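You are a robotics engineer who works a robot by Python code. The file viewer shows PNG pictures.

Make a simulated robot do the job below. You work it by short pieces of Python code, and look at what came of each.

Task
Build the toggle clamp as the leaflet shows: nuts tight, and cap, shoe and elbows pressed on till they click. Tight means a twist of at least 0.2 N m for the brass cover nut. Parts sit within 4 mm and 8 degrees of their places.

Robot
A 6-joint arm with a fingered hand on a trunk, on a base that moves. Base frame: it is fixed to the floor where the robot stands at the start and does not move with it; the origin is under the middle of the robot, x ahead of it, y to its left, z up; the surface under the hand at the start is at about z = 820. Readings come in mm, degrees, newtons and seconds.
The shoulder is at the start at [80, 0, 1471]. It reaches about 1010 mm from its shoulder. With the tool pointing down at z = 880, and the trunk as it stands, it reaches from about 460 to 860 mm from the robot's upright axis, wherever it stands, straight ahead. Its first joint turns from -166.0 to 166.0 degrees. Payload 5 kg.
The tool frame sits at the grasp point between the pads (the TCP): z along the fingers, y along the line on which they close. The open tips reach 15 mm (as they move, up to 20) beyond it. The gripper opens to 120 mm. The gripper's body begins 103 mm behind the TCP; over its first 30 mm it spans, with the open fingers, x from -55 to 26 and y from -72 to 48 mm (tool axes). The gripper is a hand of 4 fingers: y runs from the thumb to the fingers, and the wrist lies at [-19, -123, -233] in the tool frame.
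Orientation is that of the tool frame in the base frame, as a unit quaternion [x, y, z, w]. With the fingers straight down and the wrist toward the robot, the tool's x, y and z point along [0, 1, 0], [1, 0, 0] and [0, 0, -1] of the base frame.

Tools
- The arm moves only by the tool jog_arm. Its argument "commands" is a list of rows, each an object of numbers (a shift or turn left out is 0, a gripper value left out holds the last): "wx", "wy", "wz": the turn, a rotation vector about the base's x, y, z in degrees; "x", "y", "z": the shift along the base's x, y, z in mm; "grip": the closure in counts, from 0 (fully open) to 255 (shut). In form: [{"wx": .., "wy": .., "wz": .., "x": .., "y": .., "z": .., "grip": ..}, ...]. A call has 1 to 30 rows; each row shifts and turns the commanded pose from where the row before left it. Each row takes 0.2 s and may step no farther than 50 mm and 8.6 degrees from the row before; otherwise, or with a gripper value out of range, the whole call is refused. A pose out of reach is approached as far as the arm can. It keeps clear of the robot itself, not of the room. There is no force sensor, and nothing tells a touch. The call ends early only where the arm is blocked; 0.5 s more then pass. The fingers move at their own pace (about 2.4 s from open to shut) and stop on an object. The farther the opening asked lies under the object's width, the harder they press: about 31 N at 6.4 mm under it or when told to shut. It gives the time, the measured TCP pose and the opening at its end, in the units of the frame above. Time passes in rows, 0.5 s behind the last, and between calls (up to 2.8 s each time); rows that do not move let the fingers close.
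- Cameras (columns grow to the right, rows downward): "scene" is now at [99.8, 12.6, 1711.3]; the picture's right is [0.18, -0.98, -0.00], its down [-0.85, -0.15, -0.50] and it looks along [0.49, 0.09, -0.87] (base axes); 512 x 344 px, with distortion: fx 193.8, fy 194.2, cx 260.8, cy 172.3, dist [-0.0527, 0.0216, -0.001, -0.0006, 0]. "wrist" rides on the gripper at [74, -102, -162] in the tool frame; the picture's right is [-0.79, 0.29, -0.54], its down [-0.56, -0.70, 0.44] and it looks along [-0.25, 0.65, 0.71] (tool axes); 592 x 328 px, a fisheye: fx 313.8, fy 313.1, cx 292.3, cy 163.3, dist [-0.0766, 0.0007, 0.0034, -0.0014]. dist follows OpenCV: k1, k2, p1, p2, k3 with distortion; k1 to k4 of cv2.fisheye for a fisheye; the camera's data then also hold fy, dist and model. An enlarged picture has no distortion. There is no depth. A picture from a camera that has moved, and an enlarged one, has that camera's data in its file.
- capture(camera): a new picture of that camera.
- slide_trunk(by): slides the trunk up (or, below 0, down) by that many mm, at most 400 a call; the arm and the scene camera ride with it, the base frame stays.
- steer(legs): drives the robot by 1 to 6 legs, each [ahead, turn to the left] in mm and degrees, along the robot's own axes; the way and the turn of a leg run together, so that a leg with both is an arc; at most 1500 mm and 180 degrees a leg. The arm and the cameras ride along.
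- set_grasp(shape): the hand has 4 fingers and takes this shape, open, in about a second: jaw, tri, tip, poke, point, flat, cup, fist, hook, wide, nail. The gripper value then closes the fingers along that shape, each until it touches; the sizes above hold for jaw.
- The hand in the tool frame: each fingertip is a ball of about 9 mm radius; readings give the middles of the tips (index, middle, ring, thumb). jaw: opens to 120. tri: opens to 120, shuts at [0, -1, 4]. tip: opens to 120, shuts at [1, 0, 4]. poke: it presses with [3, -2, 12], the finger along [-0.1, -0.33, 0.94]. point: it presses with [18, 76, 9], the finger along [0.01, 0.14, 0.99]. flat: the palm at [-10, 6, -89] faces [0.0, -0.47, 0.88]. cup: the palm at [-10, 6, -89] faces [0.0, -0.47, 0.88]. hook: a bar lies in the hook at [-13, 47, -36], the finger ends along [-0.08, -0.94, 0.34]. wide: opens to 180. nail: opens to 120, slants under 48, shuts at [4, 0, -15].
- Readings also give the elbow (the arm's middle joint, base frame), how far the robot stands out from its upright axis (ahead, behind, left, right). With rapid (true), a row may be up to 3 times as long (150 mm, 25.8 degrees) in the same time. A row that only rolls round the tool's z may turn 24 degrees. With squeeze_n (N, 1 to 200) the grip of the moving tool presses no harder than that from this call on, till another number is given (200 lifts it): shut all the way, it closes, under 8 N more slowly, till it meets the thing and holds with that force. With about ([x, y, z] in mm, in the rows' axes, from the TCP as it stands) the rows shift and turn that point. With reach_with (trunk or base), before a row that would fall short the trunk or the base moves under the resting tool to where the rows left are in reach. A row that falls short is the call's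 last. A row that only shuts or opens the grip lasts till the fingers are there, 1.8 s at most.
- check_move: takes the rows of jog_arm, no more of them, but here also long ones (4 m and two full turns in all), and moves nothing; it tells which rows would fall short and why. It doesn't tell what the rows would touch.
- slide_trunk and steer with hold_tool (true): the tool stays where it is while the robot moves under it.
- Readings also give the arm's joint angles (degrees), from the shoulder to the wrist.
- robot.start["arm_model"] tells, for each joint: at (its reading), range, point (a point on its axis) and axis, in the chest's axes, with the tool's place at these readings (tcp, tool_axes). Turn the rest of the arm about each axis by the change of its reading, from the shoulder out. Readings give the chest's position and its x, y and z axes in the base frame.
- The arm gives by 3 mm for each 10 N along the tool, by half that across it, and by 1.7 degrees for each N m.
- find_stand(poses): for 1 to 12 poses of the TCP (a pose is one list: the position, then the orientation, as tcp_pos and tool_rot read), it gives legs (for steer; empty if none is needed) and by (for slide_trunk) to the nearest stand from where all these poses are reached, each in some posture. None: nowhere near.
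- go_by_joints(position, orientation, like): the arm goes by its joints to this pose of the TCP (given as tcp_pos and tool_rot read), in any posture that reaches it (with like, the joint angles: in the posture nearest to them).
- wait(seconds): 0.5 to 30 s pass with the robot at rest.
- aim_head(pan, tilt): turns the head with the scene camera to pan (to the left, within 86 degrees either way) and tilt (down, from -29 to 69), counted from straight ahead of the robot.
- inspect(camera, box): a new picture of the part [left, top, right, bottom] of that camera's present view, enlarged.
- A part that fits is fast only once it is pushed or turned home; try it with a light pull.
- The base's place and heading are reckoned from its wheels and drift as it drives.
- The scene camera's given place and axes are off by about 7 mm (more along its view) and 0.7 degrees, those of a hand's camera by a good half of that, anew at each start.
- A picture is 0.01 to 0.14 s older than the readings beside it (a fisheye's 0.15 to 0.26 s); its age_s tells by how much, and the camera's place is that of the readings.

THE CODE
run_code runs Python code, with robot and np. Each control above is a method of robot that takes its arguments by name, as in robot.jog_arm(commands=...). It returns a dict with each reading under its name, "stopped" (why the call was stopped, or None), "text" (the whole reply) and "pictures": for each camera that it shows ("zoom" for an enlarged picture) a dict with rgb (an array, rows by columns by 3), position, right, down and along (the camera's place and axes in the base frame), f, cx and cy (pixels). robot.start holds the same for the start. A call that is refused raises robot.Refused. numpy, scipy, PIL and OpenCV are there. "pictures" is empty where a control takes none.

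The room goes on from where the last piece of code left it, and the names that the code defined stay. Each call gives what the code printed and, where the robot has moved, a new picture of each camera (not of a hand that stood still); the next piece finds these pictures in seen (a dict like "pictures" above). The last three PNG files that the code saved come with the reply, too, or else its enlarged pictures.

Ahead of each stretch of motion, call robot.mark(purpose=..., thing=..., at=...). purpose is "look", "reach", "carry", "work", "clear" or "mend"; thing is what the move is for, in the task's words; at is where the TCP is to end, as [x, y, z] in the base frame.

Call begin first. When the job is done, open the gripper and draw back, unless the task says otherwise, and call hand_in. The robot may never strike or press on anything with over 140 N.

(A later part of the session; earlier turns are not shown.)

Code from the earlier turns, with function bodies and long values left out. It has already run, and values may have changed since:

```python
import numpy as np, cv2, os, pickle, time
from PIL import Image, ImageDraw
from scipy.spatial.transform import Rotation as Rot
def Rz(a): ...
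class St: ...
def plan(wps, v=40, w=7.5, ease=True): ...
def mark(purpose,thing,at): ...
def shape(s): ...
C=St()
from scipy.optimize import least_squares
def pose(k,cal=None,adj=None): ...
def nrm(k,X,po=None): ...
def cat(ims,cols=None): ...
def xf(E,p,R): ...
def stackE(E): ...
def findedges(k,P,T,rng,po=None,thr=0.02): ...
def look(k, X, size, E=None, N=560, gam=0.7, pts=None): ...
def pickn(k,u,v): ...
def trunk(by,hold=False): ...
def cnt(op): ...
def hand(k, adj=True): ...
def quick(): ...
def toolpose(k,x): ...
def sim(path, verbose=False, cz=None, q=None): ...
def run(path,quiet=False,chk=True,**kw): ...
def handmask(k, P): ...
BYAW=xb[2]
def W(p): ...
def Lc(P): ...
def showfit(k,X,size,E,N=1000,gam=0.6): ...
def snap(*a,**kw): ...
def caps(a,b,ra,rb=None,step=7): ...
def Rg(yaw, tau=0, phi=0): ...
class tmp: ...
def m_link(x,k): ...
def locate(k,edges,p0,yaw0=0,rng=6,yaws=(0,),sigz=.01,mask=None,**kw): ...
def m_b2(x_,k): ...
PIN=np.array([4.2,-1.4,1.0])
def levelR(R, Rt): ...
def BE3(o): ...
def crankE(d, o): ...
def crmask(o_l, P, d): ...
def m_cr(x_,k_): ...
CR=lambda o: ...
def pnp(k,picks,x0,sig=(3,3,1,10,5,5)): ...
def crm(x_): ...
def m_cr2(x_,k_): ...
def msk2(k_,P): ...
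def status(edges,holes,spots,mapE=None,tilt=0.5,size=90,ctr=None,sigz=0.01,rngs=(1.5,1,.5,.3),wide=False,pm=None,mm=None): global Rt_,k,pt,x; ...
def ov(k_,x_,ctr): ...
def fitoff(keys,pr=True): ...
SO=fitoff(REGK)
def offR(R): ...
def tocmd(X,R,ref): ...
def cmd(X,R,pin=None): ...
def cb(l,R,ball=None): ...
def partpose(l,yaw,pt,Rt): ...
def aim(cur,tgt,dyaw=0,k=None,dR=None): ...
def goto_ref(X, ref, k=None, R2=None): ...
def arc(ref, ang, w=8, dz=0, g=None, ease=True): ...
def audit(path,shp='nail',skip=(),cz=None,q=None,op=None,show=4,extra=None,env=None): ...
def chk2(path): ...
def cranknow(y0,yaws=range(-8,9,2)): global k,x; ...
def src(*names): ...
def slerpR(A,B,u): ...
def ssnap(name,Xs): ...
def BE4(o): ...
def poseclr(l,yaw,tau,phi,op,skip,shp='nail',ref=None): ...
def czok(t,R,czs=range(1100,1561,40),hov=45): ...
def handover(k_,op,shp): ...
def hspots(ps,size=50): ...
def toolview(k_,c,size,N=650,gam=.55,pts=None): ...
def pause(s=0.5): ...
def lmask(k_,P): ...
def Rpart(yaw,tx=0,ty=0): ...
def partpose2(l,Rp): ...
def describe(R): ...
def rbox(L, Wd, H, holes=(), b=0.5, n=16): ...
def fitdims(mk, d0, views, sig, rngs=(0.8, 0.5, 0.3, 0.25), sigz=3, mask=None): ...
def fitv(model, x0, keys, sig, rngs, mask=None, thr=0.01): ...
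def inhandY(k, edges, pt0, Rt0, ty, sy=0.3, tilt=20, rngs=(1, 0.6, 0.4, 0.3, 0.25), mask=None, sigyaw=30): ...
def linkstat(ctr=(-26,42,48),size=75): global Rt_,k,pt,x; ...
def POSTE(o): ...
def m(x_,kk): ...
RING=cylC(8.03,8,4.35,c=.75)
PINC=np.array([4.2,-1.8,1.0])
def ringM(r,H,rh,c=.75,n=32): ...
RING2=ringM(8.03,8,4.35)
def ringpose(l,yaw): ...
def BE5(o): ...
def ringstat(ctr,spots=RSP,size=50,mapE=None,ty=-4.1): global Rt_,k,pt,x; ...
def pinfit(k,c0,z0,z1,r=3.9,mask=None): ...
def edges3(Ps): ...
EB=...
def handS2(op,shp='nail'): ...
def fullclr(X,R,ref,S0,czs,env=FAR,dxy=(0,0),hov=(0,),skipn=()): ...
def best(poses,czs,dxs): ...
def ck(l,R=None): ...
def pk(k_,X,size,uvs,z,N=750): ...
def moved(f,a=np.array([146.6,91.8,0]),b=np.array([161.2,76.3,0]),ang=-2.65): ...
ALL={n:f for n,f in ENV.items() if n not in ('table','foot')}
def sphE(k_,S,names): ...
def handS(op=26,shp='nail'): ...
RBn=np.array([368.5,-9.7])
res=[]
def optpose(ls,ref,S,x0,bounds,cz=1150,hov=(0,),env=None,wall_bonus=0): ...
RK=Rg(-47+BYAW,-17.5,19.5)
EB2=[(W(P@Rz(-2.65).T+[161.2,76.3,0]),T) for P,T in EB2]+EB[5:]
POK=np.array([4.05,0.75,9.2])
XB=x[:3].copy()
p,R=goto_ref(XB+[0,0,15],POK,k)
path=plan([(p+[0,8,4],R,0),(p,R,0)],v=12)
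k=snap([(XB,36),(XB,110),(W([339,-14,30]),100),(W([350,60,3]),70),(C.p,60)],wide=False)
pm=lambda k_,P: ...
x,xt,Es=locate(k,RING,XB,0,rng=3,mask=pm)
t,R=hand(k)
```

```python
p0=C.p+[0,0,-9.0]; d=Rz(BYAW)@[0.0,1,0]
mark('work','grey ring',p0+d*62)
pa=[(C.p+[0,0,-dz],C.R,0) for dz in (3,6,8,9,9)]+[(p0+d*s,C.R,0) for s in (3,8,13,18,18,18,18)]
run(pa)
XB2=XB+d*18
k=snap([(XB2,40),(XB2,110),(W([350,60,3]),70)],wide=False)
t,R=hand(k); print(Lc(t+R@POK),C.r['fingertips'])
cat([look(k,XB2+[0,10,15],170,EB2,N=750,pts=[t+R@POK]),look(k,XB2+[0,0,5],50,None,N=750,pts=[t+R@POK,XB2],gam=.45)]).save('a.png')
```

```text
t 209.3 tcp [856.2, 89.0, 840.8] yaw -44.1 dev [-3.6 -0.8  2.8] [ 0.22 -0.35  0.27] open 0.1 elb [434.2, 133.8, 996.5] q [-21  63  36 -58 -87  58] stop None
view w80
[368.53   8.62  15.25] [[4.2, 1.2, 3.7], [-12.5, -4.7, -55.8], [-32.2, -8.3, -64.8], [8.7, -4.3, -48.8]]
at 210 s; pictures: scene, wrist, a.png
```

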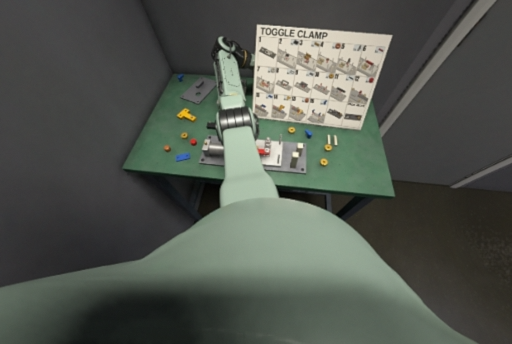

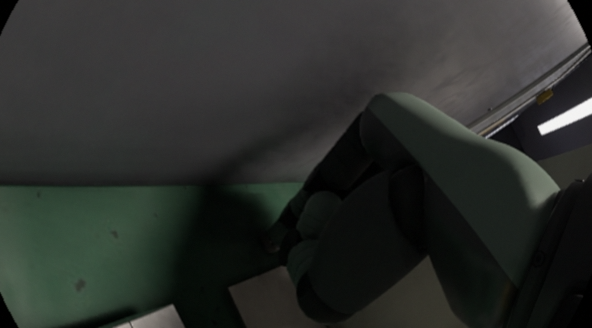

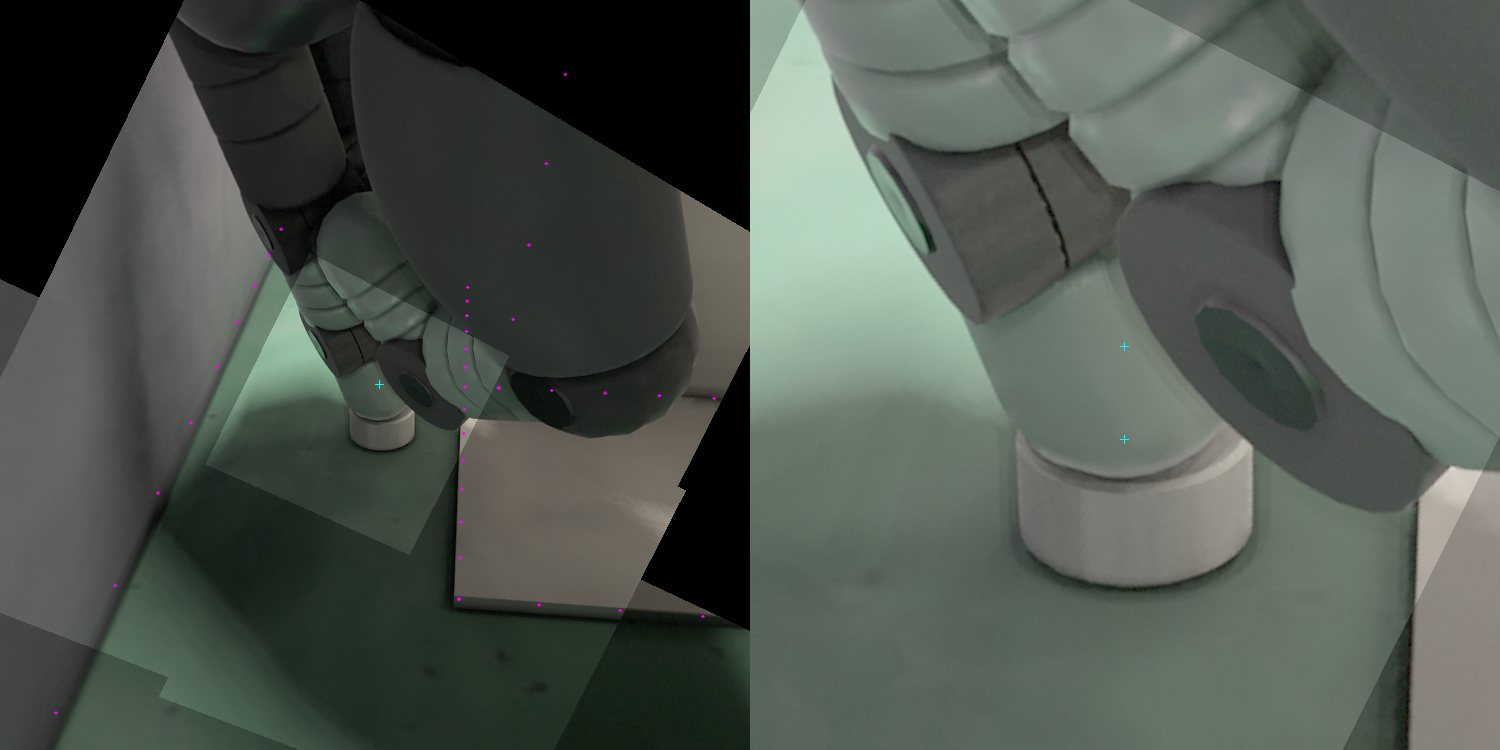

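```python
pa=plan([(C.p+d*45+Rz(BYAW)@[1,0,0],C.R,0)],v=8); audit(pa,'poke',show=4)
run(pa+[pa[-1]]*3)
XB2=XB+d*63
k=snap([(XB2,40),(XB2,110),(W([350,60,3]),70)],wide=False)
t,R=hand(k); print(Lc(t+R@POK),C.r['fingertips'])
cat([look(k,XB2+[0,10,15],170,EB2,N=750,pts=[t+R@POK]),look(k,XB2+[0,0,5],50,None,N=750,pts=[t+R@POK,XB2],gam=.45)]).save('a.png')
def sweptS():
    S=handS2(110,'tip'); pts=[]
    for x_ in (15,-12,-38):
        for a in np.radians(np.arange(-60,61,15)):
            for r_ in (40,75,108): pts.append([x_,30+r_*np.sin(a+np.radians(35)),-92+min(r_*np.cos(a+np.radians(35)),100),11])
    S['sweep']=np.array(pts); S['tsweep']=np.vstack([caps((0,-32,-105),p_,18,12) for p_ in ((0,-100,-20),(65,-20,-50),(45,-70,-25),(0,-65,5))]); return S
SW=sweptS(); print(SW['sweep'][:,:3].min(0),SW['sweep'][:,:3].max(0))
res=[]
for xx in (280,300,320,340):
    for yy in (150,180,210,240):
        for zz in (70,100):
            for yaw in (-65,-75):
                r=fullclr(W([xx,yy,zz]),Rg(yaw+BYAW,1,3),PIN,SW,(1147,),env=ALL)
                if r[1]: res.append((r[0],xx,yy,zz,yaw,r[2],r[3][[2,4]]))
res.sort(key=lambda r:-r[0])
for r in res[:8]: print(r)
```

```text
margins [139.8  50.7  11.8 105.1  28.9 101.7] err 6.41 max step [0.5 3.1 6.8 0.3 1.5 3.4]
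rows 8 [(3.6, 'index', 'table', 0), (8.6, 'index', 'wall', 7), (10.5, 'thumb', 'frame', 7), (14.0, 'index', 'foot', 7)]
margins [139.8  50.7  11.8 105.1  28.9 101.7] err 6.41 max step [0.5 3.1 6.8 0.3 1.5 3.4]
Traceback (most recent call last):
  File "code184", line 2, in <module>
    run(pa+[pa[-1]]*3)
    ~~~^^^^^^^^^^^^^^^
RuntimeError: my IK: out of reach at row 5
at 210 s; pictures: none, as the robot has not moved
```

```python
R2=Rg(-56+BYAW,-6,17)
c=C.p+C.R@(POK+SO[3:]); pa=[]
for u in np.r_[0.06,np.arange(1.2,7)/6.6,1]:
    R_=slerpR(C.R,R2,u); pa.append((c+(d*45+Rz(BYAW)@[1,0,0])*u-R_@(POK+SO[3:]),R_,0))
audit(pa,'poke',show=5); print(np.round(sim(pa)[:,:6]))
run(pa+[pa[-1]]*3)
XB2=XB+d*63
k=snap([(XB2,40),(XB2,110),(W([350,60,3]),70)],wide=False)
t,R=hand(k); print(Lc(t+R@POK),C.r['fingertips'])
cat([look(k,XB2+[0,10,15],170,EB2,N=750,pts=[t+R@POK]),look(k,XB2+[0,0,5],50,None,N=750,pts=[t+R@POK,XB2],gam=.45)]).save('a.png')
def sweptS():
    S=handS2(110,'tip'); pts=[]
    for x_ in (15,-12,-38):
        for a in np.radians(np.arange(-60,61,15)):
            for r_ in (40,75,108): pts.append([x_,30+r_*np.sin(a+np.radians(35)),-92+min(r_*np.cos(a+np.radians(35)),100),11])
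    S['sweep']=np.array(pts); S['tsweep']=np.vstack([caps((0,-32,-105),p_,18,12) for p_ in ((0,-100,-20),(65,-20,-50),(45,-70,-25),(0,-65,5))]); return S
SW=sweptS(); print(SW['sweep'][:,:3].min(0),SW['sweep'][:,:3].max(0))
res=[]
for xx in (280,300,320,340):
    for yy in (150,180,210,240):
        for zz in (70,100):
            for yaw in (-65,-75):
                r=fullclr(W([xx,yy,zz]),Rg(yaw+BYAW,1,3),PIN,SW,(1147,),env=ALL)
                if r[1]: res.append((r[0],xx,yy,zz,yaw,r[2],r[3][[2,4]]))
res.sort(key=lambda r:-r[0])
for r in res[:8]: print(r)
```

```text
margins [141.   57.8  29.2 106.3  27.   99.7] err 0.01 max step [0.3 0.2 0.2 0.7 0.3 1.8]
rows 8 [(3.6, 'index', 'table', 0), (10.2, 'index', 'wall', 0), (14.0, 'index', 'foot', 7), (16.2, 'thumb', 'frame', 7), (24.8, 'ring', 'wedge', 0)]
[[-21.  65.  32. -58. -86.  61.]
 [-21.  65.  32. -57. -87.  63.]
 [-22.  65.  31. -57. -87.  64.]
 [-22.  66.  31. -56. -87.  66.]
 [-22.  66.  31. -55. -87.  68.]
 [-23.  66.  31. -55. -88.  70.]
 [-23.  66.  31. -54. -88.  72.]
 [-23.  66.  31. -54. -88.  72.]]
t 212.1 tcp [855.7, 134.2, 839.6] yaw -52.7 dev [-2.5 -0.5  2.1] [ 0.03 -0.32  0.6 ] open 0.1 elb [434.2, 148.9, 1003.3] q [-23  64  36 -53 -89  70] stop None
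view w81
[371.05  55.15  14.46] [[4.2, 0.1, 4.7], [-12.5, -4.7, -55.8], [-32.2, -8.3, -64.8], [8.7, -4.3, -48.8]]
[ -38.    -15.64 -101.41] [ 15.   137.59   8.  ]
(29.7, 300, 240, 100, -65, [(29.7, 'sweep', 'board'), (42.9, 'sweep', 'wall'), (50.9, 'sweep', 'frame')], array([  27., -104.]))
(22.9, 320, 180, 100, -65, [(22.9, 'sweep', 'wall'), (25.2, 'sweep', 'board'), (46.7, 'thumb', 'frame')], array([  37., -105.]))
(22.9, 320, 210, 100, -65, [(22.9, 'sweep', 'wall'), (34.8, 'sweep', 'board'), (50.9, 'sweep', 'frame')], array([  24., -101.]))
(20.9, 280, 240, 70, -65, [(20.9, 'sweep', 'frame'), (27.5, 'sweep', 'board'), (41.7, 'thumb', 'cover')], array([  40., -108.]))
(20.9, 300, 210, 70, -65, [(20.9, 'sweep', 'frame'), (32.5, 'sweep', 'board'), (42.9, 'sweep', 'wall')], array([  39., -106.]))
(20.9, 300, 240, 70, -65, [(20.9, 'sweep', 'frame'), (41.0, 'sweep', 'board'), (41.6, 'thumb', 'cover')], array([  26., -102.]))
(20.9, 320, 210, 70, -65, [(20.9, 'sweep', 'frame'), (22.9, 'sweep', 'wall'), (44.5, 'thumb', 'cover')], array([ 23., -99.]))
(19.9, 280, 240, 100, -65, [(19.9, 'sweep', 'board'), (50.9, 'sweep', 'frame'), (62.9, 'sweep', 'wall')], array([  41., -110.]))
at 212 s; pictures: scene, wrist, a.png
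```

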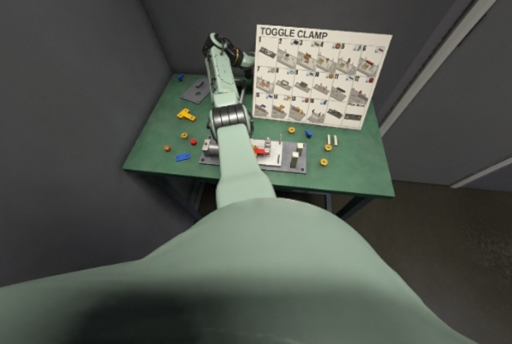

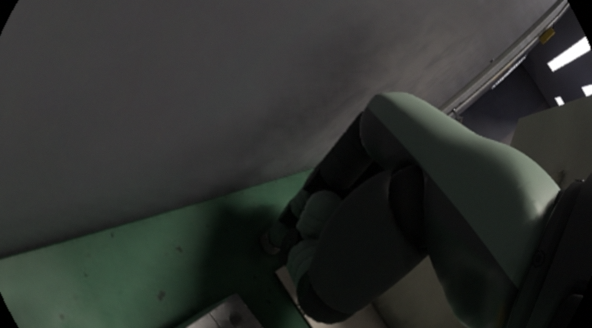

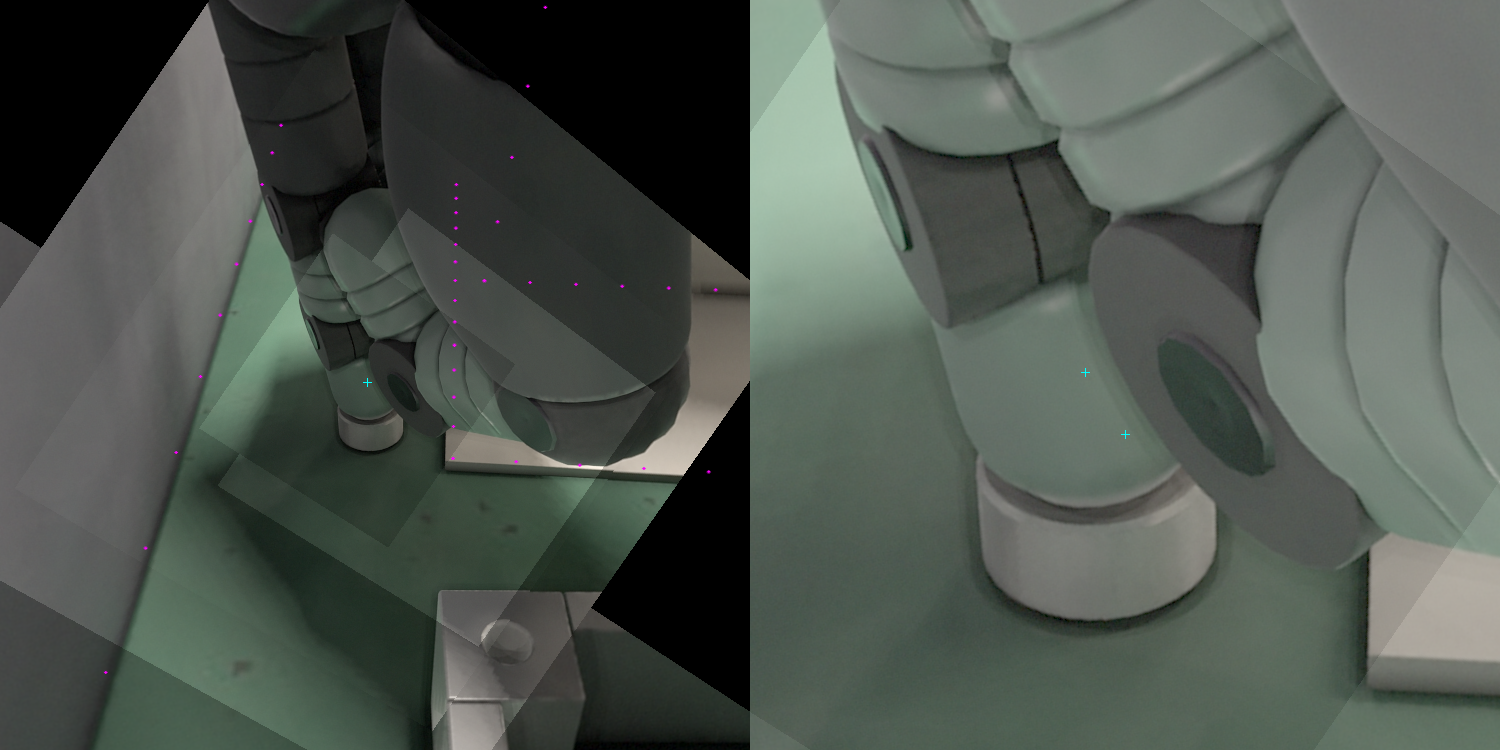

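```python
RN=Rg(-65+BYAW,1,3.3)
ps=cmd(W([315,192,92]),RN)
path=plan([(C.p+[0,0,22],C.R,0),(cmd(W([352,110,65]),slerpR(C.R,RN,.6)),slerpR(C.R,RN,.6),0),(ps,RN,0)],v=26)
audit(path,'poke',show=5); print(fullclr(W([315,192,92]),RN,PIN,SW,(1147,),env=ALL))
XB=W([370.5,55.5,8])
mark('reach','grey ring',cmd(XB-[0,0,9],RN))
run(path)
shape('nail')
hov=cmd(XB+[0,0,14],RN)
path=plan([(cmd(W([335,165,80]),RN),RN,cnt(26)),(cmd(W([360,95,55]),RN),RN,cnt(26)),(cmd(W([369,62,32]),RN),RN,cnt(26)),(hov,RN,cnt(26))],v=13)
with tmp(C.p,C.R,0):
    n=len(path); print(n)
    for i0,i1,op in ((0,4,115),(4,7,85),(7,10,55),(10,n,26)): audit(path[i0:i1],'nail',op=op,show=4)
```

```text
margins [133.5  51.3  30.9 110.5  10.3  91.4] err 0.00 max step [1.4 1.5 1.3 3.  2.8 2.1]
rows 9 [(15.3, 'index', 'table', 0), (19.2, 'index', 'wall', 0), (20.9, 'index', 'foot', 0), (23.8, 'index', 'frame', 3), (31.4, 'palm', 'board', 3)]
(26.1, 1147, [(26.1, 'sweep', 'board'), (28.1, 'sweep', 'wall'), (40.2, 'thumb', 'frame')], array([ -30.,   72.,   36.,  -42., -105.,   80.]))
t 214.5 tcp [795.5, 264.0, 909.7] yaw -62.0 dev [-1.4 -0.   0.9] [ 0.05 -0.29  0.18] open 0.1 elb [425.7, 201.1, 1055.5] q [ -31   71   39  -42 -106   79] stop None
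nail 110.4 [[-0.2, 62.7, 5.1], [-12.5, -4.7, -55.8], [-32.2, -8.3, -64.8], [0.3, -67.2, 3.2]]
15
margins [133.9  50.4  29.5 122.1  10.7  91.1] err 0.00 max step [0.9 0.6 1.9 0.3 1.6 0.4]
rows 4 [(23.6, 'thumb', 'frame', 3), (41.6, 'palm', 'board', 3), (42.2, 'index', 'wall', 3), (54.6, 'thumb', 'table', 3)]
margins [137.5  51.2  30.2 123.   15.2  92.1] err 0.00 max step [0.9 0.5 0.5 0.1 0.7 0.6]
rows 3 [(12.5, 'thumb', 'frame', 2), (32.2, 'palm', 'board', 2), (33.9, 'index', 'wall', 2), (43.5, 'thumb', 'table', 2)]
margins [140.2  52.5  30.9 123.5  17.3  93.9] err 0.01 max step [0.9 0.4 0.1 0.2 0.9 0.5]
rows 3 [(1.9, 'thumb', 'frame', 2), (25.0, 'cam', 'wall', 2), (25.8, 'palm', 'board', 2), (31.4, 'thumb', 'table', 2)]
margins [142.8  53.7  30.1 124.   19.9  95. ] err 0.01 max step [0.8 0.5 0.3 0.2 1.  0.2]
rows 5 [(13.0, 'index', 'wall', 4), (18.4, 'thumb', 'frame', 3), (20.1, 'thumb', 'foot', 4), (20.7, 'thumb', 'table', 4)]
at 215 s; pictures: scene, wrist
```

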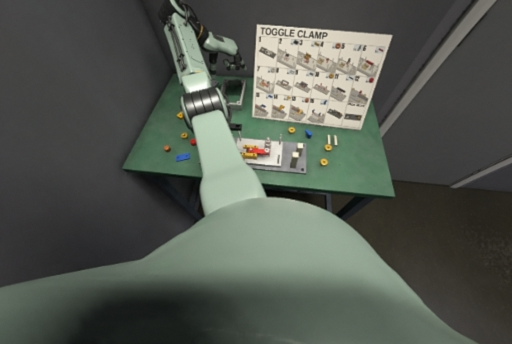

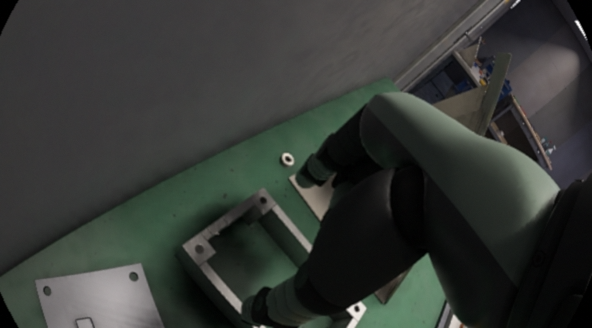

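```python
path=plan([(cmd(W([337,160,88]),RN),RN,cnt(26)),(cmd(W([362,92,68]),RN),RN,cnt(26)),(cmd(W([369,60,38]),RN),RN,cnt(26)),(hov,RN,cnt(26))],v=13)
n=len(path); print(n)
for i0,i1,op in ((0,4,115),(4,7,85),(7,10,55),(10,n,26)): audit(path[i0:i1],'nail',op=op,show=3)
run(path+[path[-1]]*3,squeeze_n=10)
k=snap([(XB,36),(XB,110),(W([350,60,3]),70)],wide=False)
x,xt,Es=locate(k,RING,XB,0,rng=4); XB=x[:3].copy()
t,R=hand(k); print(Lc(t+R@PINC))
cat([look(k,XB+[0,10,15],170,EB2,N=750),showfit(k,XB,50,Es,N=750)]).save('a.png')
```

```text
16
margins [133.9  49.9  29.7 122.1  10.6  91.7] err 0.00 max step [0.9 0.6 1.5 0.3 1.3 0.2]
rows 4 [(33.2, 'thumb', 'frame', 3), (38.4, 'palm', 'board', 3), (41.6, 'index', 'wall', 3)]
margins [137.6  50.4  30.3 122.9  14.6  92.8] err 0.00 max step [0.9 0.4 0.4 0.1 0.7 0.7]
rows 3 [(24.4, 'thumb', 'frame', 2), (27.9, 'palm', 'board', 2), (33.1, 'index', 'wall', 2)]
margins [140.3  51.6  30.8 123.4  16.6  94.6] err 0.01 max step [0.9 0.2 0.1 0.2 0.8 0.5]
rows 3 [(15.7, 'thumb', 'frame', 2), (20.6, 'palm', 'board', 2), (23.7, 'cam', 'wall', 2)]
margins [142.8  52.8  30.1 123.9  19.   95.1] err 0.02 max step [0.7 0.8 0.7 0.2 1.1 0.5]
rows 6 [(13.0, 'index', 'wall', 5), (18.6, 'palm', 'board', 2), (19.0, 'thumb', 'frame', 5)]
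t 221.4 tcp [855.0, 129.8, 839.6] yaw -62.0 dev [-4.1 -0.6  0.8] [ 0.05 -0.29  0.18] open 25.6 elb [451.1, 127.0, 1023.4] q [-19  67  36 -40 -93  75] stop None
view w82
x [859.07 134.59 824.41  -0.    -0.     0.  ] sd [ 0.04  0.04  0.01 30.    0.    0.  ]
  w82 82/108 med 0.04
  local [369.72  56.45   8.  ] yaw -2.81 tool [ 5.43 -3.89 15.09]
[368.85  54.66  22.16]
at 221 s; pictures: scene, wrist, a.png
```

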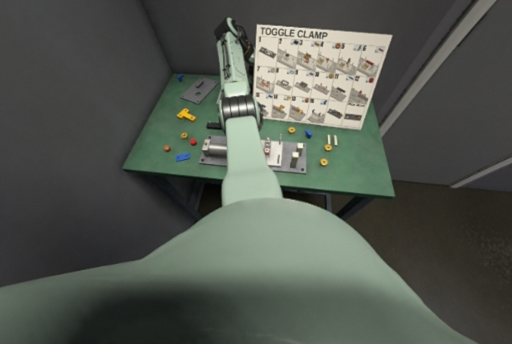

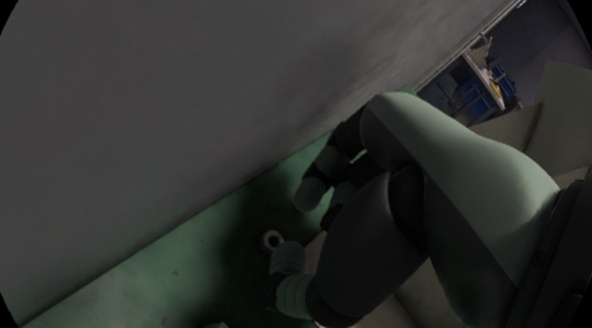

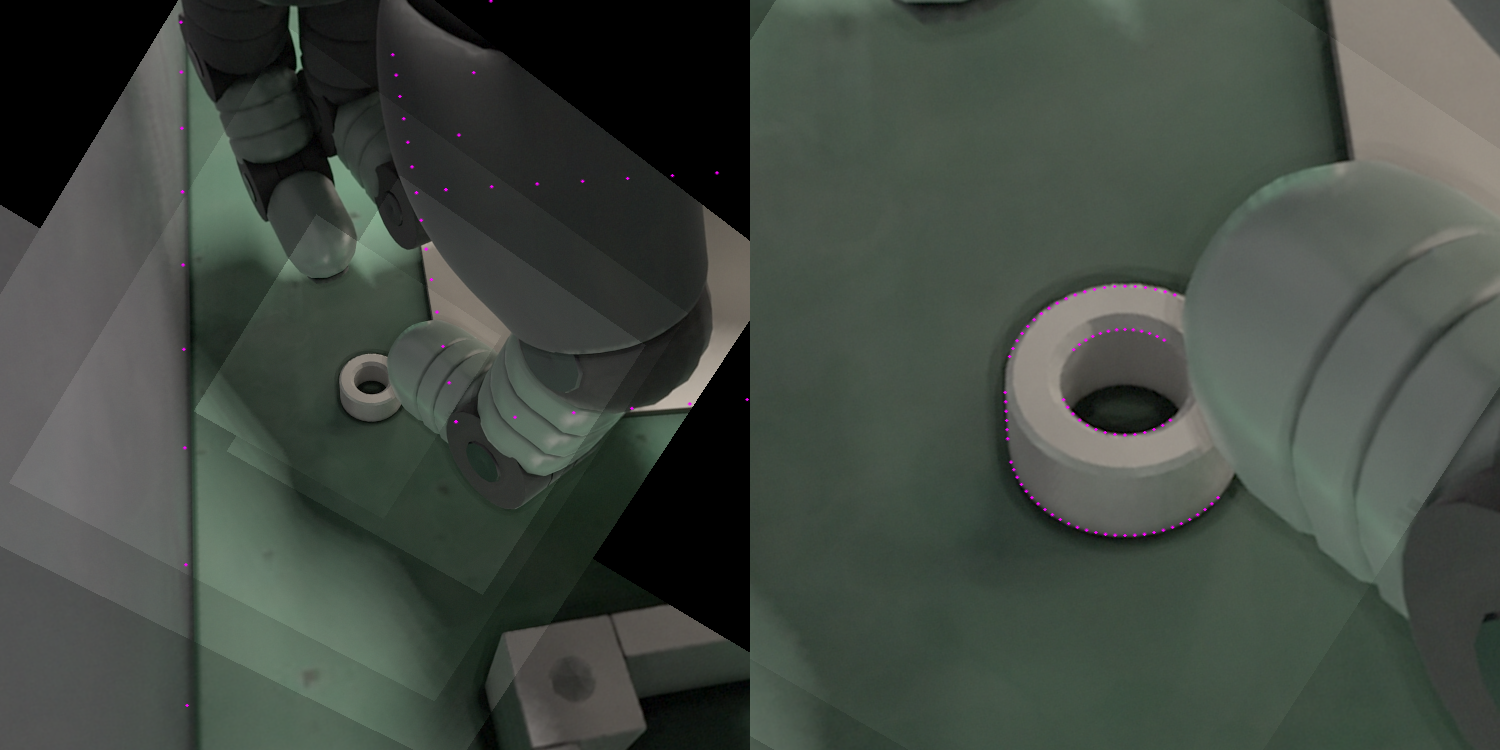

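```python
PINC=np.array([3.9,-2.3,1.0])
p,R=goto_ref(XB-[0,0,9.3],PINC,k); print(p-C.p)
pa=plan([(p+[0,0,11],R,C.g),(p,R,C.g)],v=8); audit(pa,'nail',op=26)
run(pa+[pa[-1]]*3)
k=snap([(XB,36),(XB,70)],wide=False)
x,xt,Es=locate(k,RING,XB,0,rng=3)
t,R=hand(k); print(Lc(t+R@PINC),C.r['fingertips'])
cat([toolview(k_,[4,-2,-4],64,N=750) for k_ in ('w70',k)]).save('a.png')
```

```text
[  1.27   1.53 -23.42]
margins [144.8  54.7  25.4 124.4  23.6  92.2] err 0.01 max step [0.1 0.3 2.  0.  1.2 1.1]
rows 4 [(-2.7, 'thumb', 'table', 3), (4.4, 'thumb', 'foot', 3), (11.7, 'index', 'wall', 1), (12.0, 'thumb', 'frame', 3)]
t 222.9 tcp [859.6, 130.5, 816.1] yaw -62.0 dev [-0.7 -1.4  0.7] [ 0.05 -0.29  0.18] open 25.6 elb [449.0, 128.6, 1024.5] q [-19  67  32 -40 -90  78] stop None
view w83
x [859.92 134.16 824.41  -0.01  -0.     0.  ] sd [ 0.03  0.04  0.01 30.    0.    0.  ]
  w83 94/108 med 0.04
  local [370.54  55.97   8.  ] yaw -2.83 tool [ 2.87 -1.59 -8.37]
[371.6   56.65  -1.37] [[4.3, 22.1, -14.4], [-12.0, -4.5, -54.7], [-32.2, -8.3, -64.8], [2.5, -23.0, -16.4]]
at 223 s; pictures: scene, wrist, a.png
```

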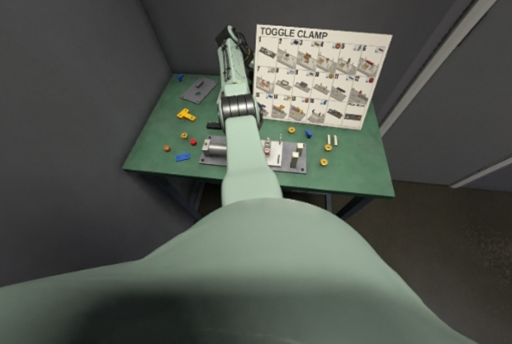

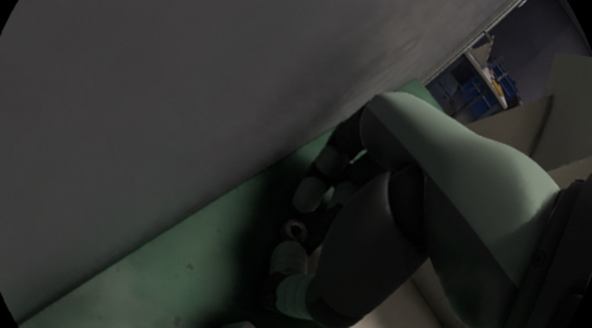

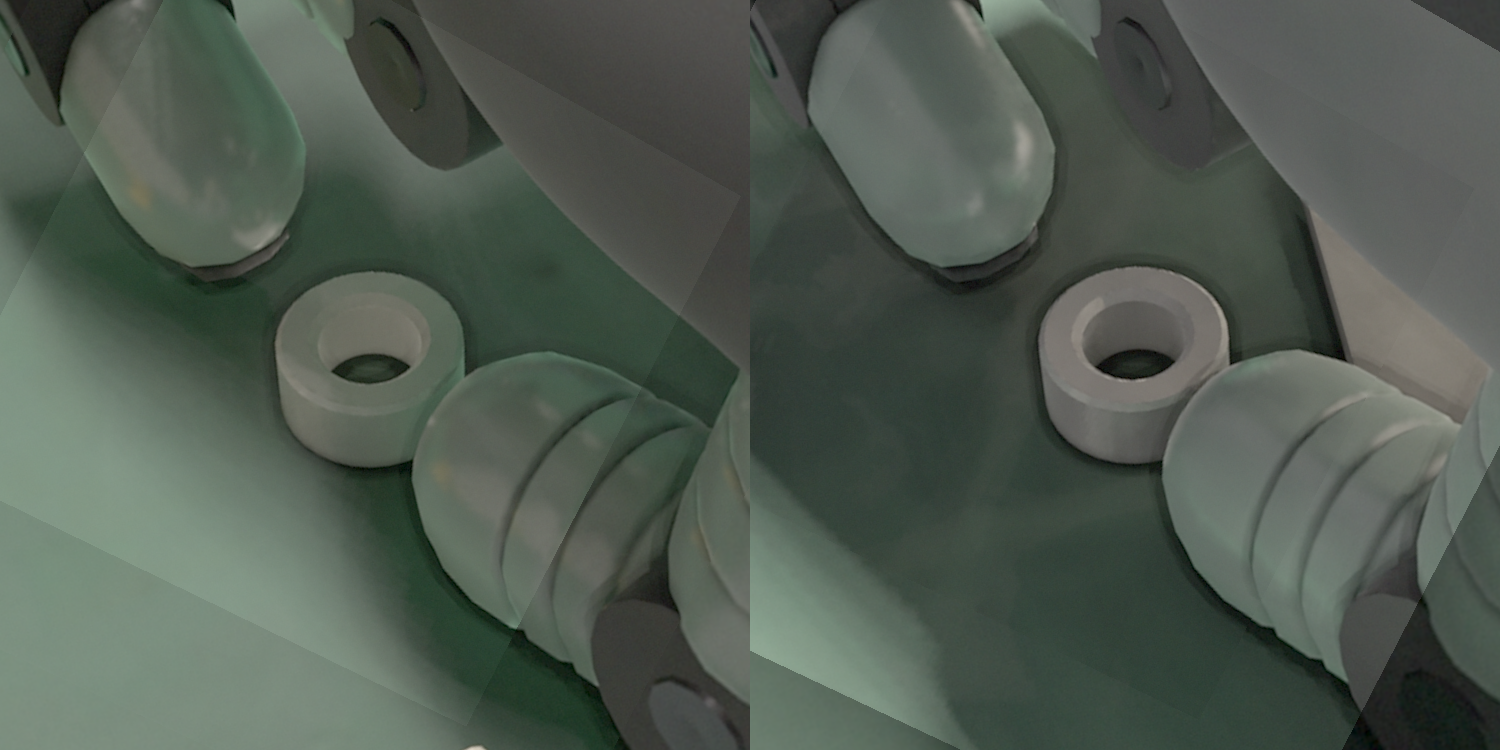

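```python
p=C.p+C.R@[-1.0,0,0]+[0,0,-0.4]
run([(p,C.R,C.g),(p,C.R,C.g),(p,C.R,255),(p,C.R,255),(p,C.R,255)],squeeze_n=6)
k=snap([(XB,36),(XB,70)],wide=False)
x,xt,Es=locate(k,RING,XB,0,rng=3); print(C.r['fingertips'])
a=showfit(k,x[:3],44,Es,N=750)
pt,Rt_=toolpose(k,x)
assert 6<C.r['opening']<14
mark('carry','grey ring',cmd(W([-26,52.9,43]),Rg(35+BYAW)))
run([(C.p+[0,0,dz],C.R,255) for dz in (2,6,12,20,28,28,28)])
k=snap(hspots([[0,0,-3]],36)+hspots([[0,0,0]],70),wide=False); print(C.r['fingertips'])
x,pt1,Rt1,Es=inhandY(k,RING2,pt+[0,0,1.0],Rt_,-4.1,sy=.05,sigyaw=.01,rngs=(1,.6,.4,.25))
b=showfit(k,x[:3]-[0,0,3],36,Es,N=750)
cat([a,b]).save('a.png')
```

```text
t 225.3 tcp [856.9, 130.1, 815.2] yaw -62.0 dev [-2.5 -1.4  0.2] [ 0.05 -0.29  0.18] open 8.7 elb [448.4, 126.5, 1028.0] q [-19  67  32 -40 -90  78] stop None
view w84
x [859.8  134.14 824.41  -0.    -0.     0.  ] sd [ 0.04  0.05  0.01 30.    0.    0.  ]
  w84 58/108 med 0.03
  local [370.43  55.96   8.  ] yaw -2.81 tool [ 4.64 -2.75 -9.4 ]
[[4.3, 11.9, -13.5], [-10.7, -4.1, -64.0], [-32.9, -7.0, -73.5], [3.2, -17.5, -16.9]]
t 226.9 tcp [856.8, 129.9, 844.0] yaw -62.0 dev [-2.6 -1.6  1. ] [ 0.05 -0.29  0.18] open 7.2 elb [450.6, 127.2, 1030.9] q [-19  68  36 -40 -93  75] stop None
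view w85
[[5.4, 10.7, -14.4], [-10.9, -3.9, -63.0], [-32.9, -7.0, -73.5], [3.0, -16.8, -16.7]]
  tool [ 5.68 -4.1  -9.35] local [369.66  58.21  36.27] yaw -2.99 tilt [-0.23  3.96  0.  ]
at 227 s; pictures: scene, wrist, a.png
```

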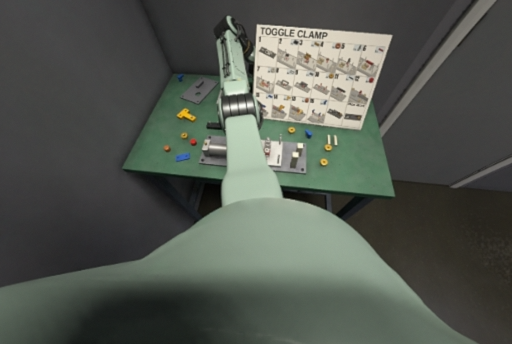

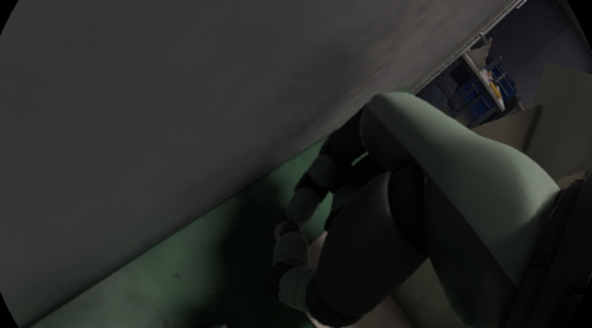

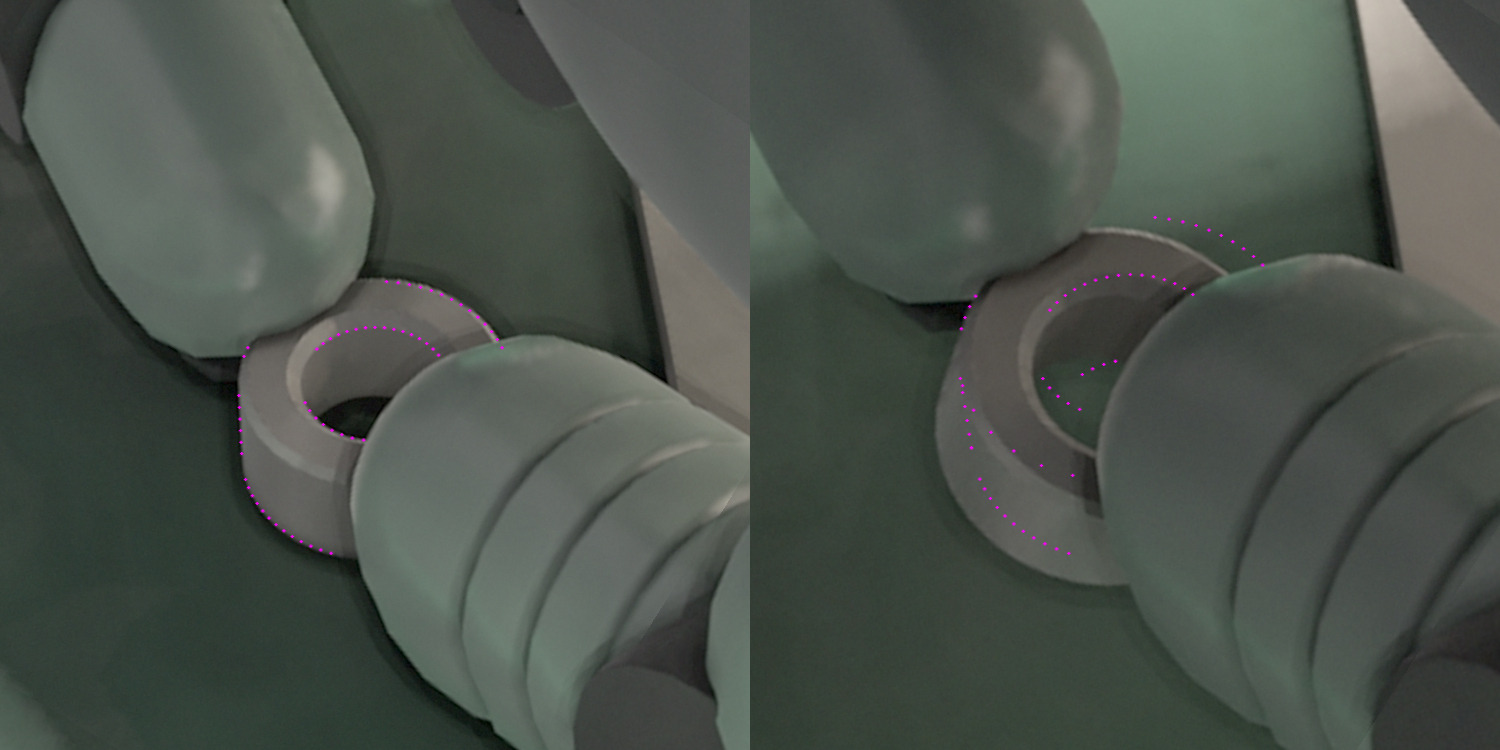

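```python
def edgescore(k,E,mask=None,rng=.35):
    P,T=stackE(E); q,nn,sc,ok,pix,g=findedges(k,P,T,rng,None,0.01); m=(mask or handmask)(k,P); d=np.abs(((nrm(k,P)-q)*nn).sum(1)*sc)
    return float((np.minimum(g,.06)*np.exp(-(d/.2)**2)*ok*m).sum()/max(m.sum(),1))
import io,contextlib
def multifit(k,edges,pt0,Rt0,ty,tilts=(-20,-10,0,10,20),dzs=(0,1.5,3),dxs=(-1,0,1),n=6,pivot=(0,0,-5)):
    t,R=hand(k); o=pose(k)[0]; c=[]
    for a in tilts:
        for b in tilts:
            Q=Rot.from_rotvec(np.radians([a,b,0])).as_matrix(); R1=Q@Rt0
            for dz in dzs:
                for dx in dxs:
                    p1=pt0+Rt0@pivot-R1@pivot+[dx,0,dz]; Rw=R@R1; pw=t+R@p1
                    c.append((edgescore(k,xf(edges(Rw.T@(o-pw)),pw,Rw),rng=.7),p1,R1))
    c.sort(key=lambda r:-r[0]); out=[]
    for s,p1,R1 in c[:n]:
        with contextlib.redirect_stdout(io.StringIO()):
            r=inhandY(k,edges,p1,R1,ty,sy=.05,sigyaw=.01,rngs=(1,.6,.4,.25))
        out.append((edgescore(k,r[3]),r))
    out.sort(key=lambda r:-r[0]); print([round(o_[0],4) for o_ in out]); r=out[0][1]; print('tool',r[1],'tilt',Rz(-BYAW)@np.r_[r[0][4:],0],'level at',describe(levelR(C.R,r[2]))); return r
x,pt1,Rt1,Es=multifit(k,RING2,np.array([4,-4,-8.]),Rt_,-3.8)
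Image.fromarray(showfit(k,x[:3]-[0,0,3],32,Es,N=800)).save('a.png')
```

```text
[0.0296, 0.0193, 0.0191, 0.0185, 0.0181, 0.0174]
tool [ 6.44 -3.8  -7.75] tilt [1.55 6.75 0.  ] level at yaw -65.6 tau 6.8 phi 7.7
at 227 s; pictures: a.png
```

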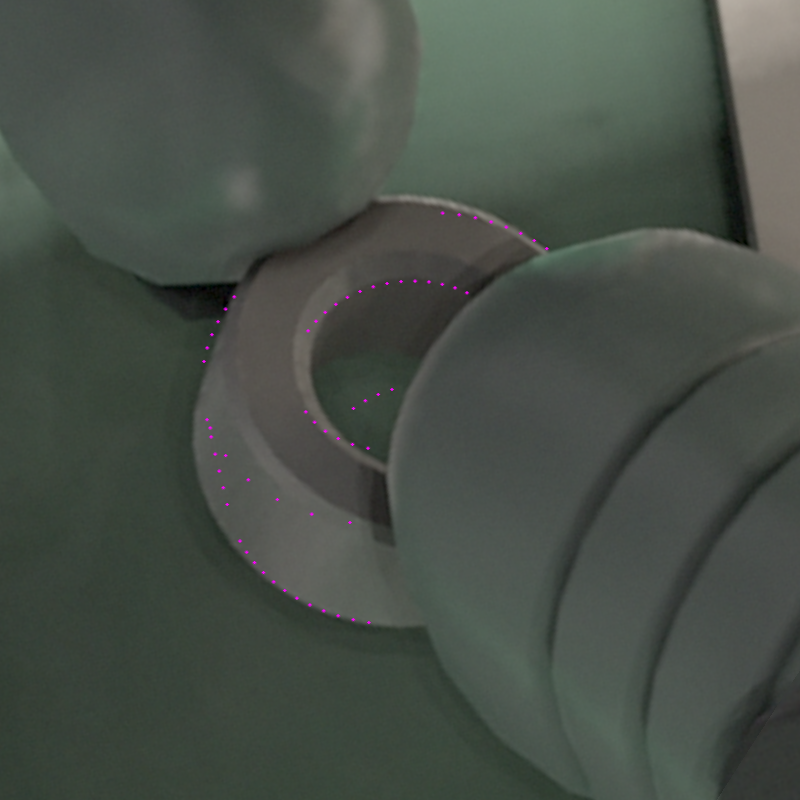

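```python
def curvefit(k,curves,p0,R0,ty,sy=.05):
    t,R=hand(k); an=np.radians(np.arange(0,360,1.0)); data=[(np.c_[r_*np.cos(an),r_*np.sin(an),np.full(len(an),z)],np.array([pickn(k,*uv) for uv in uvs])) for r_,z,uvs in curves]
    def f(v):
        Q=R@Rot.from_rotvec(np.radians([v[3],v[4],0])).as_matrix()@R0; out=[]
        for P,n in data:
            q=nrm(k,t+R@v[:3]+P@Q.T); 
            for a in n:
                i=np.linalg.norm(q-a,axis=1).argmin(); tt=q[(i+1)%360]-q[i-1]; tt/=np.linalg.norm(tt); out.append((tt[0]*(a-q[i])[1]-tt[1]*(a-q[i])[0])*200/.1)
        return np.r_[out,(v[1]-ty)/sy]
    s=min((least_squares(f,[*p0,a,b]) for a in (-10,10) for b in (-20,0,20)),key=lambda s:s.cost); print(s.x,np.round(s.fun*.1,1))
    return s.x[:3],Rot.from_rotvec(np.radians([s.x[3],s.x[4],0])).as_matrix()@R0
cv=[(7.25,0,[(238,360),(250,420),(290,475),(340,510),(385,525)]),(4.35,-.75,[(313,350),(325,310),(360,285),(410,279),(460,288)]),(5.1,0,[(297,360),(305,410),(335,448)]),
    (8.03,-7.25,[(194,440),(205,495),(240,560),(300,605),(360,624)]),(4.35,-7.25,[(330,375),(370,353),(420,355)]),(8.03,-.75,[(420,197),(470,208),(520,232)])]
p_,R_=curvefit(k,cv,np.array([5,-3.8,-7.5]),Rt_,-3.8)
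x,pt1,Rt1,Es=inhandY(k,RING2,p_,R_,-3.8,sy=.05,sigyaw=.01,rngs=(.5,.3,.25)); print(describe(levelR(C.R,Rt1)))
Image.fromarray(showfit(k,x[:3]-[0,0,3],32,Es,N=800)).save('a.png')
```

```text
[  5.49  -3.83  -6.2  -14.47   1.13] [-0.   0.1  0.   0.  -0.  -0.2  0.2  0.1 -0.   0.1 -0.3 -0.   0.   0.1  0.1  0.3  0.2  0.1 -0.3  0.   0.2  0.1  0.1  0.1 -0.1]
  tool [ 5.31 -3.8  -6.11] local [369.6   57.64  33.05] yaw -3.29 tilt [-12.23 -10.31   0.  ]
yaw -65.3 tau -2.8 phi -12.1
at 227 s; pictures: a.png
```

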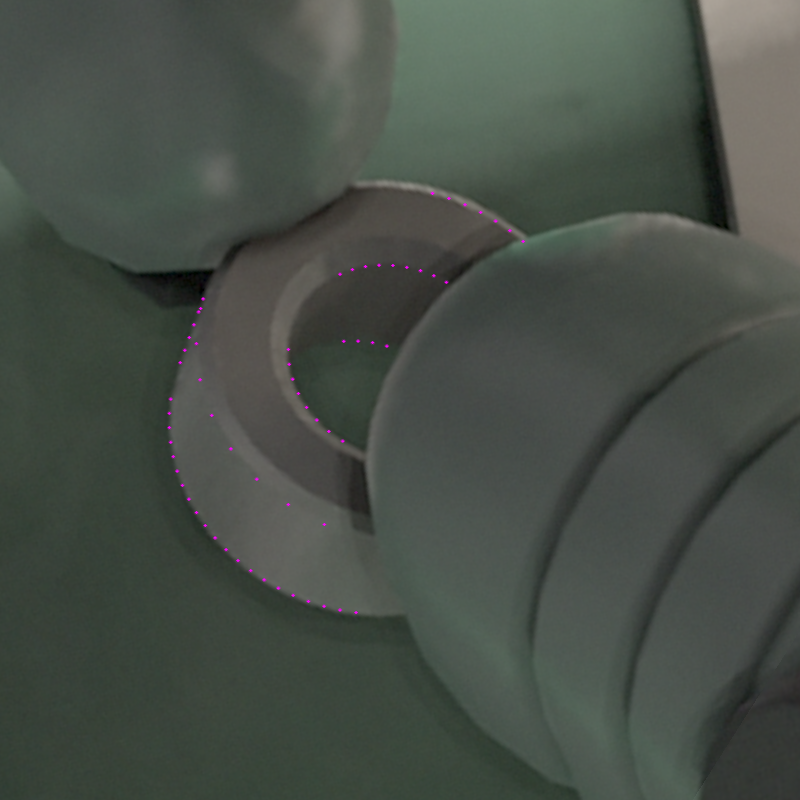

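```python
pg=C.p-[0,0,28]
mark('mend','grey ring',pg)
run([(pg+[0,0,dz],C.R,255) for dz in (21,13,7,3,1,0.6)]+[(pg+[0,0,.6],C.R,cnt(24))]*3+[(pg+[0,0,.6]+C.R@[1.3,0,0],C.R,cnt(24))]*4)
k=snap([(XB,36),(XB,70)],wide=False)
x,xt,Es=locate(k,RING,XB,0,rng=4)
t,R=hand(k); print(Lc(t+R@PINC),C.r['fingertips'])
cat([toolview(k_,[4,-2,-4],64,N=750) for k_ in ('w70',k)]).save('a.png')
```

```text
t 230.4 tcp [857.1, 131.6, 816.8] yaw -62.0 dev [-3.5 -0.5  1.2] [ 0.05 -0.29  0.18] open 23.2 elb [448.3, 128.7, 1025.2] q [-19  67  32 -40 -90  78] stop None
view w86
x [860.19 136.72 824.41  -0.01  -0.     0.  ] sd [ 0.04  0.04  0.01 30.    0.    0.  ]
  w86 88/108 med 0.05
  local [370.93  58.51   8.  ] yaw -2.82 tool [ 4.8  -3.15 -8.04]
[370.9   56.96  -0.99] [[4.5, 20.2, -14.0], [-11.8, -4.1, -56.7], [-32.4, -7.9, -64.8], [2.3, -21.8, -16.2]]
at 230 s; pictures: scene, wrist, a.png
```

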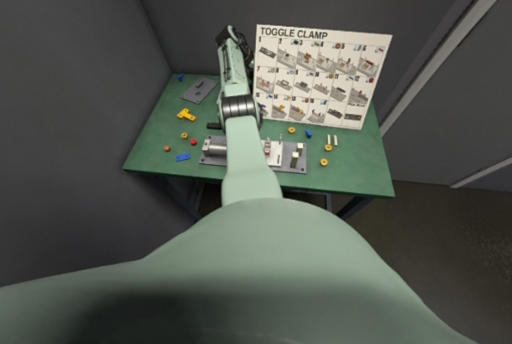

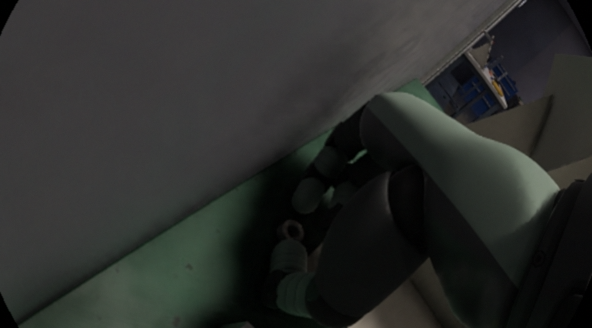

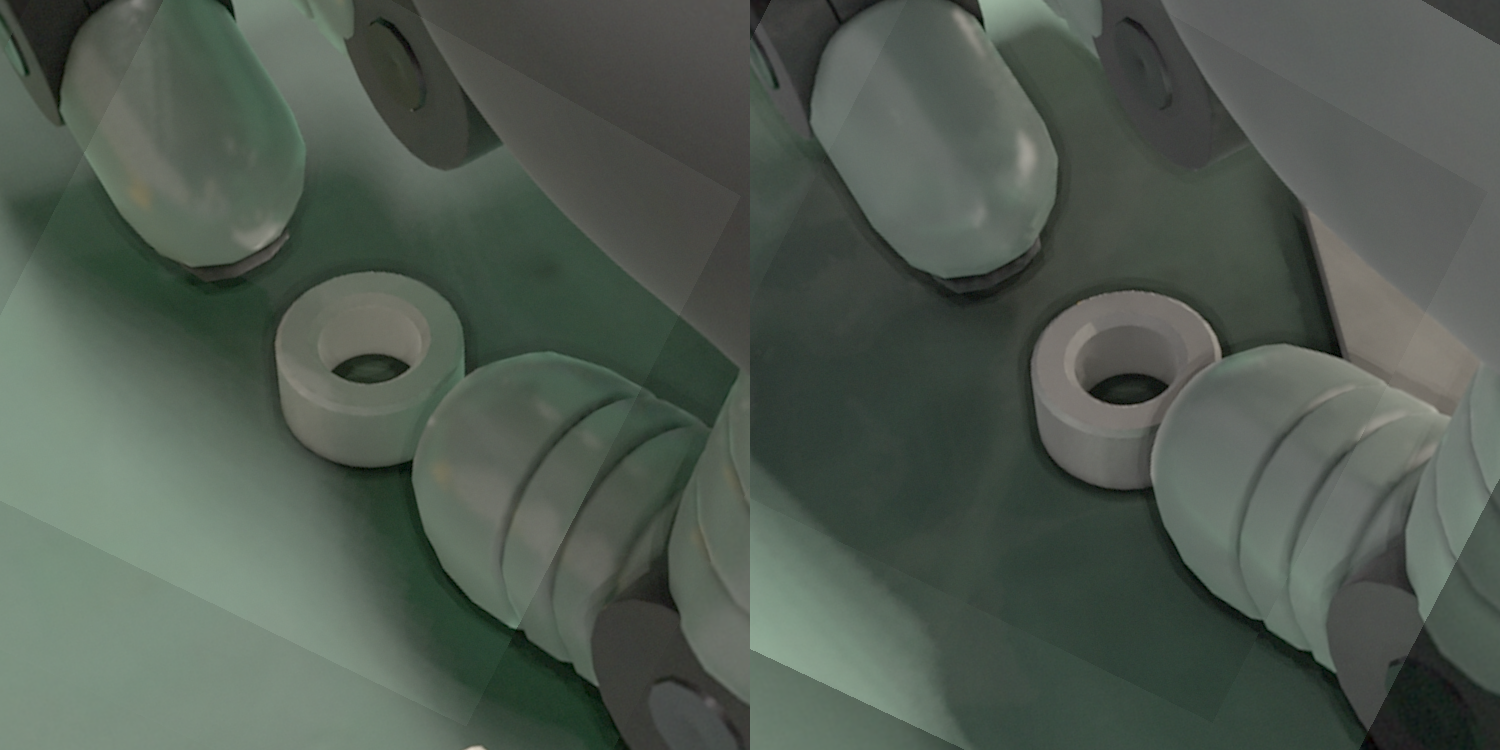

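```python
p=C.p+C.R@[1.6,-1.3,0]*[1,1,0]
run([(p,C.R,C.g),(p,C.R,C.g),(p-[0,0,1.3],C.R,C.g),(p-[0,0,1.3],C.R,C.g)]+[(p-[0,0,1.3],C.R,255)]*3,squeeze_n=6)
k=snap([(XB,36),(XB,70)],wide=False)
x,xt,Es=locate(k,RING,x[:3],0,rng=3); print(C.r['fingertips'])
a=showfit(k,x[:3],44,Es,N=750)
pt,Rt_=toolpose(k,x)
assert 6<C.r['opening']<14 and 2<pt[0]<4.3
mark('carry','grey ring',cmd(W([-26,52.9,43]),Rg(35+BYAW)))
run([(C.p+[0,0,dz],C.R,255) for dz in (2,6,12,20,28,28,28)])
k=snap(hspots([[0,0,-3]],36)+hspots([[0,0,0]],70),wide=False); print(C.r['fingertips'])
x,pt1,Rt1,Es=multifit(k,RING2,pt+[0,0,.5],Rt_,-3.8,tilts=(-14,-7,0,7))
b=showfit(k,x[:3]-[0,0,3],36,Es,N=750)
cat([a,b]).save('a.png')
```

```text
t 232.8 tcp [859.5, 132.8, 816.2] yaw -62.0 dev [-1.9 -1.2  1.9] [ 0.05 -0.29  0.18] open 8.4 elb [449.3, 130.7, 1031.0] q [-19  68  30 -40 -90  79] stop None
view w87
x [859.85 136.15 824.41  -0.    -0.     0.  ] sd [ 0.05  0.07  0.01 30.    0.    0.  ]
  w87 56/108 med 0.08
  local [370.57  57.96   8.  ] yaw -2.82 tool [ 2.74 -1.86 -8.37]
[[5.0, 12.6, -14.1], [-10.5, -4.6, -64.1], [-32.6, -7.9, -72.8], [3.5, -17.2, -17.4]]
t 234.4 tcp [859.7, 133.9, 842.0] yaw -62.0 dev [-1.7 -0.1 -0.3] [ 0.05 -0.29  0.18] open 7.4 elb [452.4, 131.3, 1034.4] q [-19  69  33 -40 -92  77] stop None
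view w88
[[4.1, 10.6, -13.8], [-10.9, -1.8, -69.2], [-32.3, -4.4, -77.7], [3.5, -17.2, -17.4]]
[0.0476, 0.0463, 0.0462, 0.0461, 0.046, 0.0334]
tool [  3.92  -3.8  -10.32] tilt [3.42 2.34 0.  ] level at yaw -65.1 tau 2.0 phi 7.5
at 234 s; pictures: scene, wrist, a.png
```

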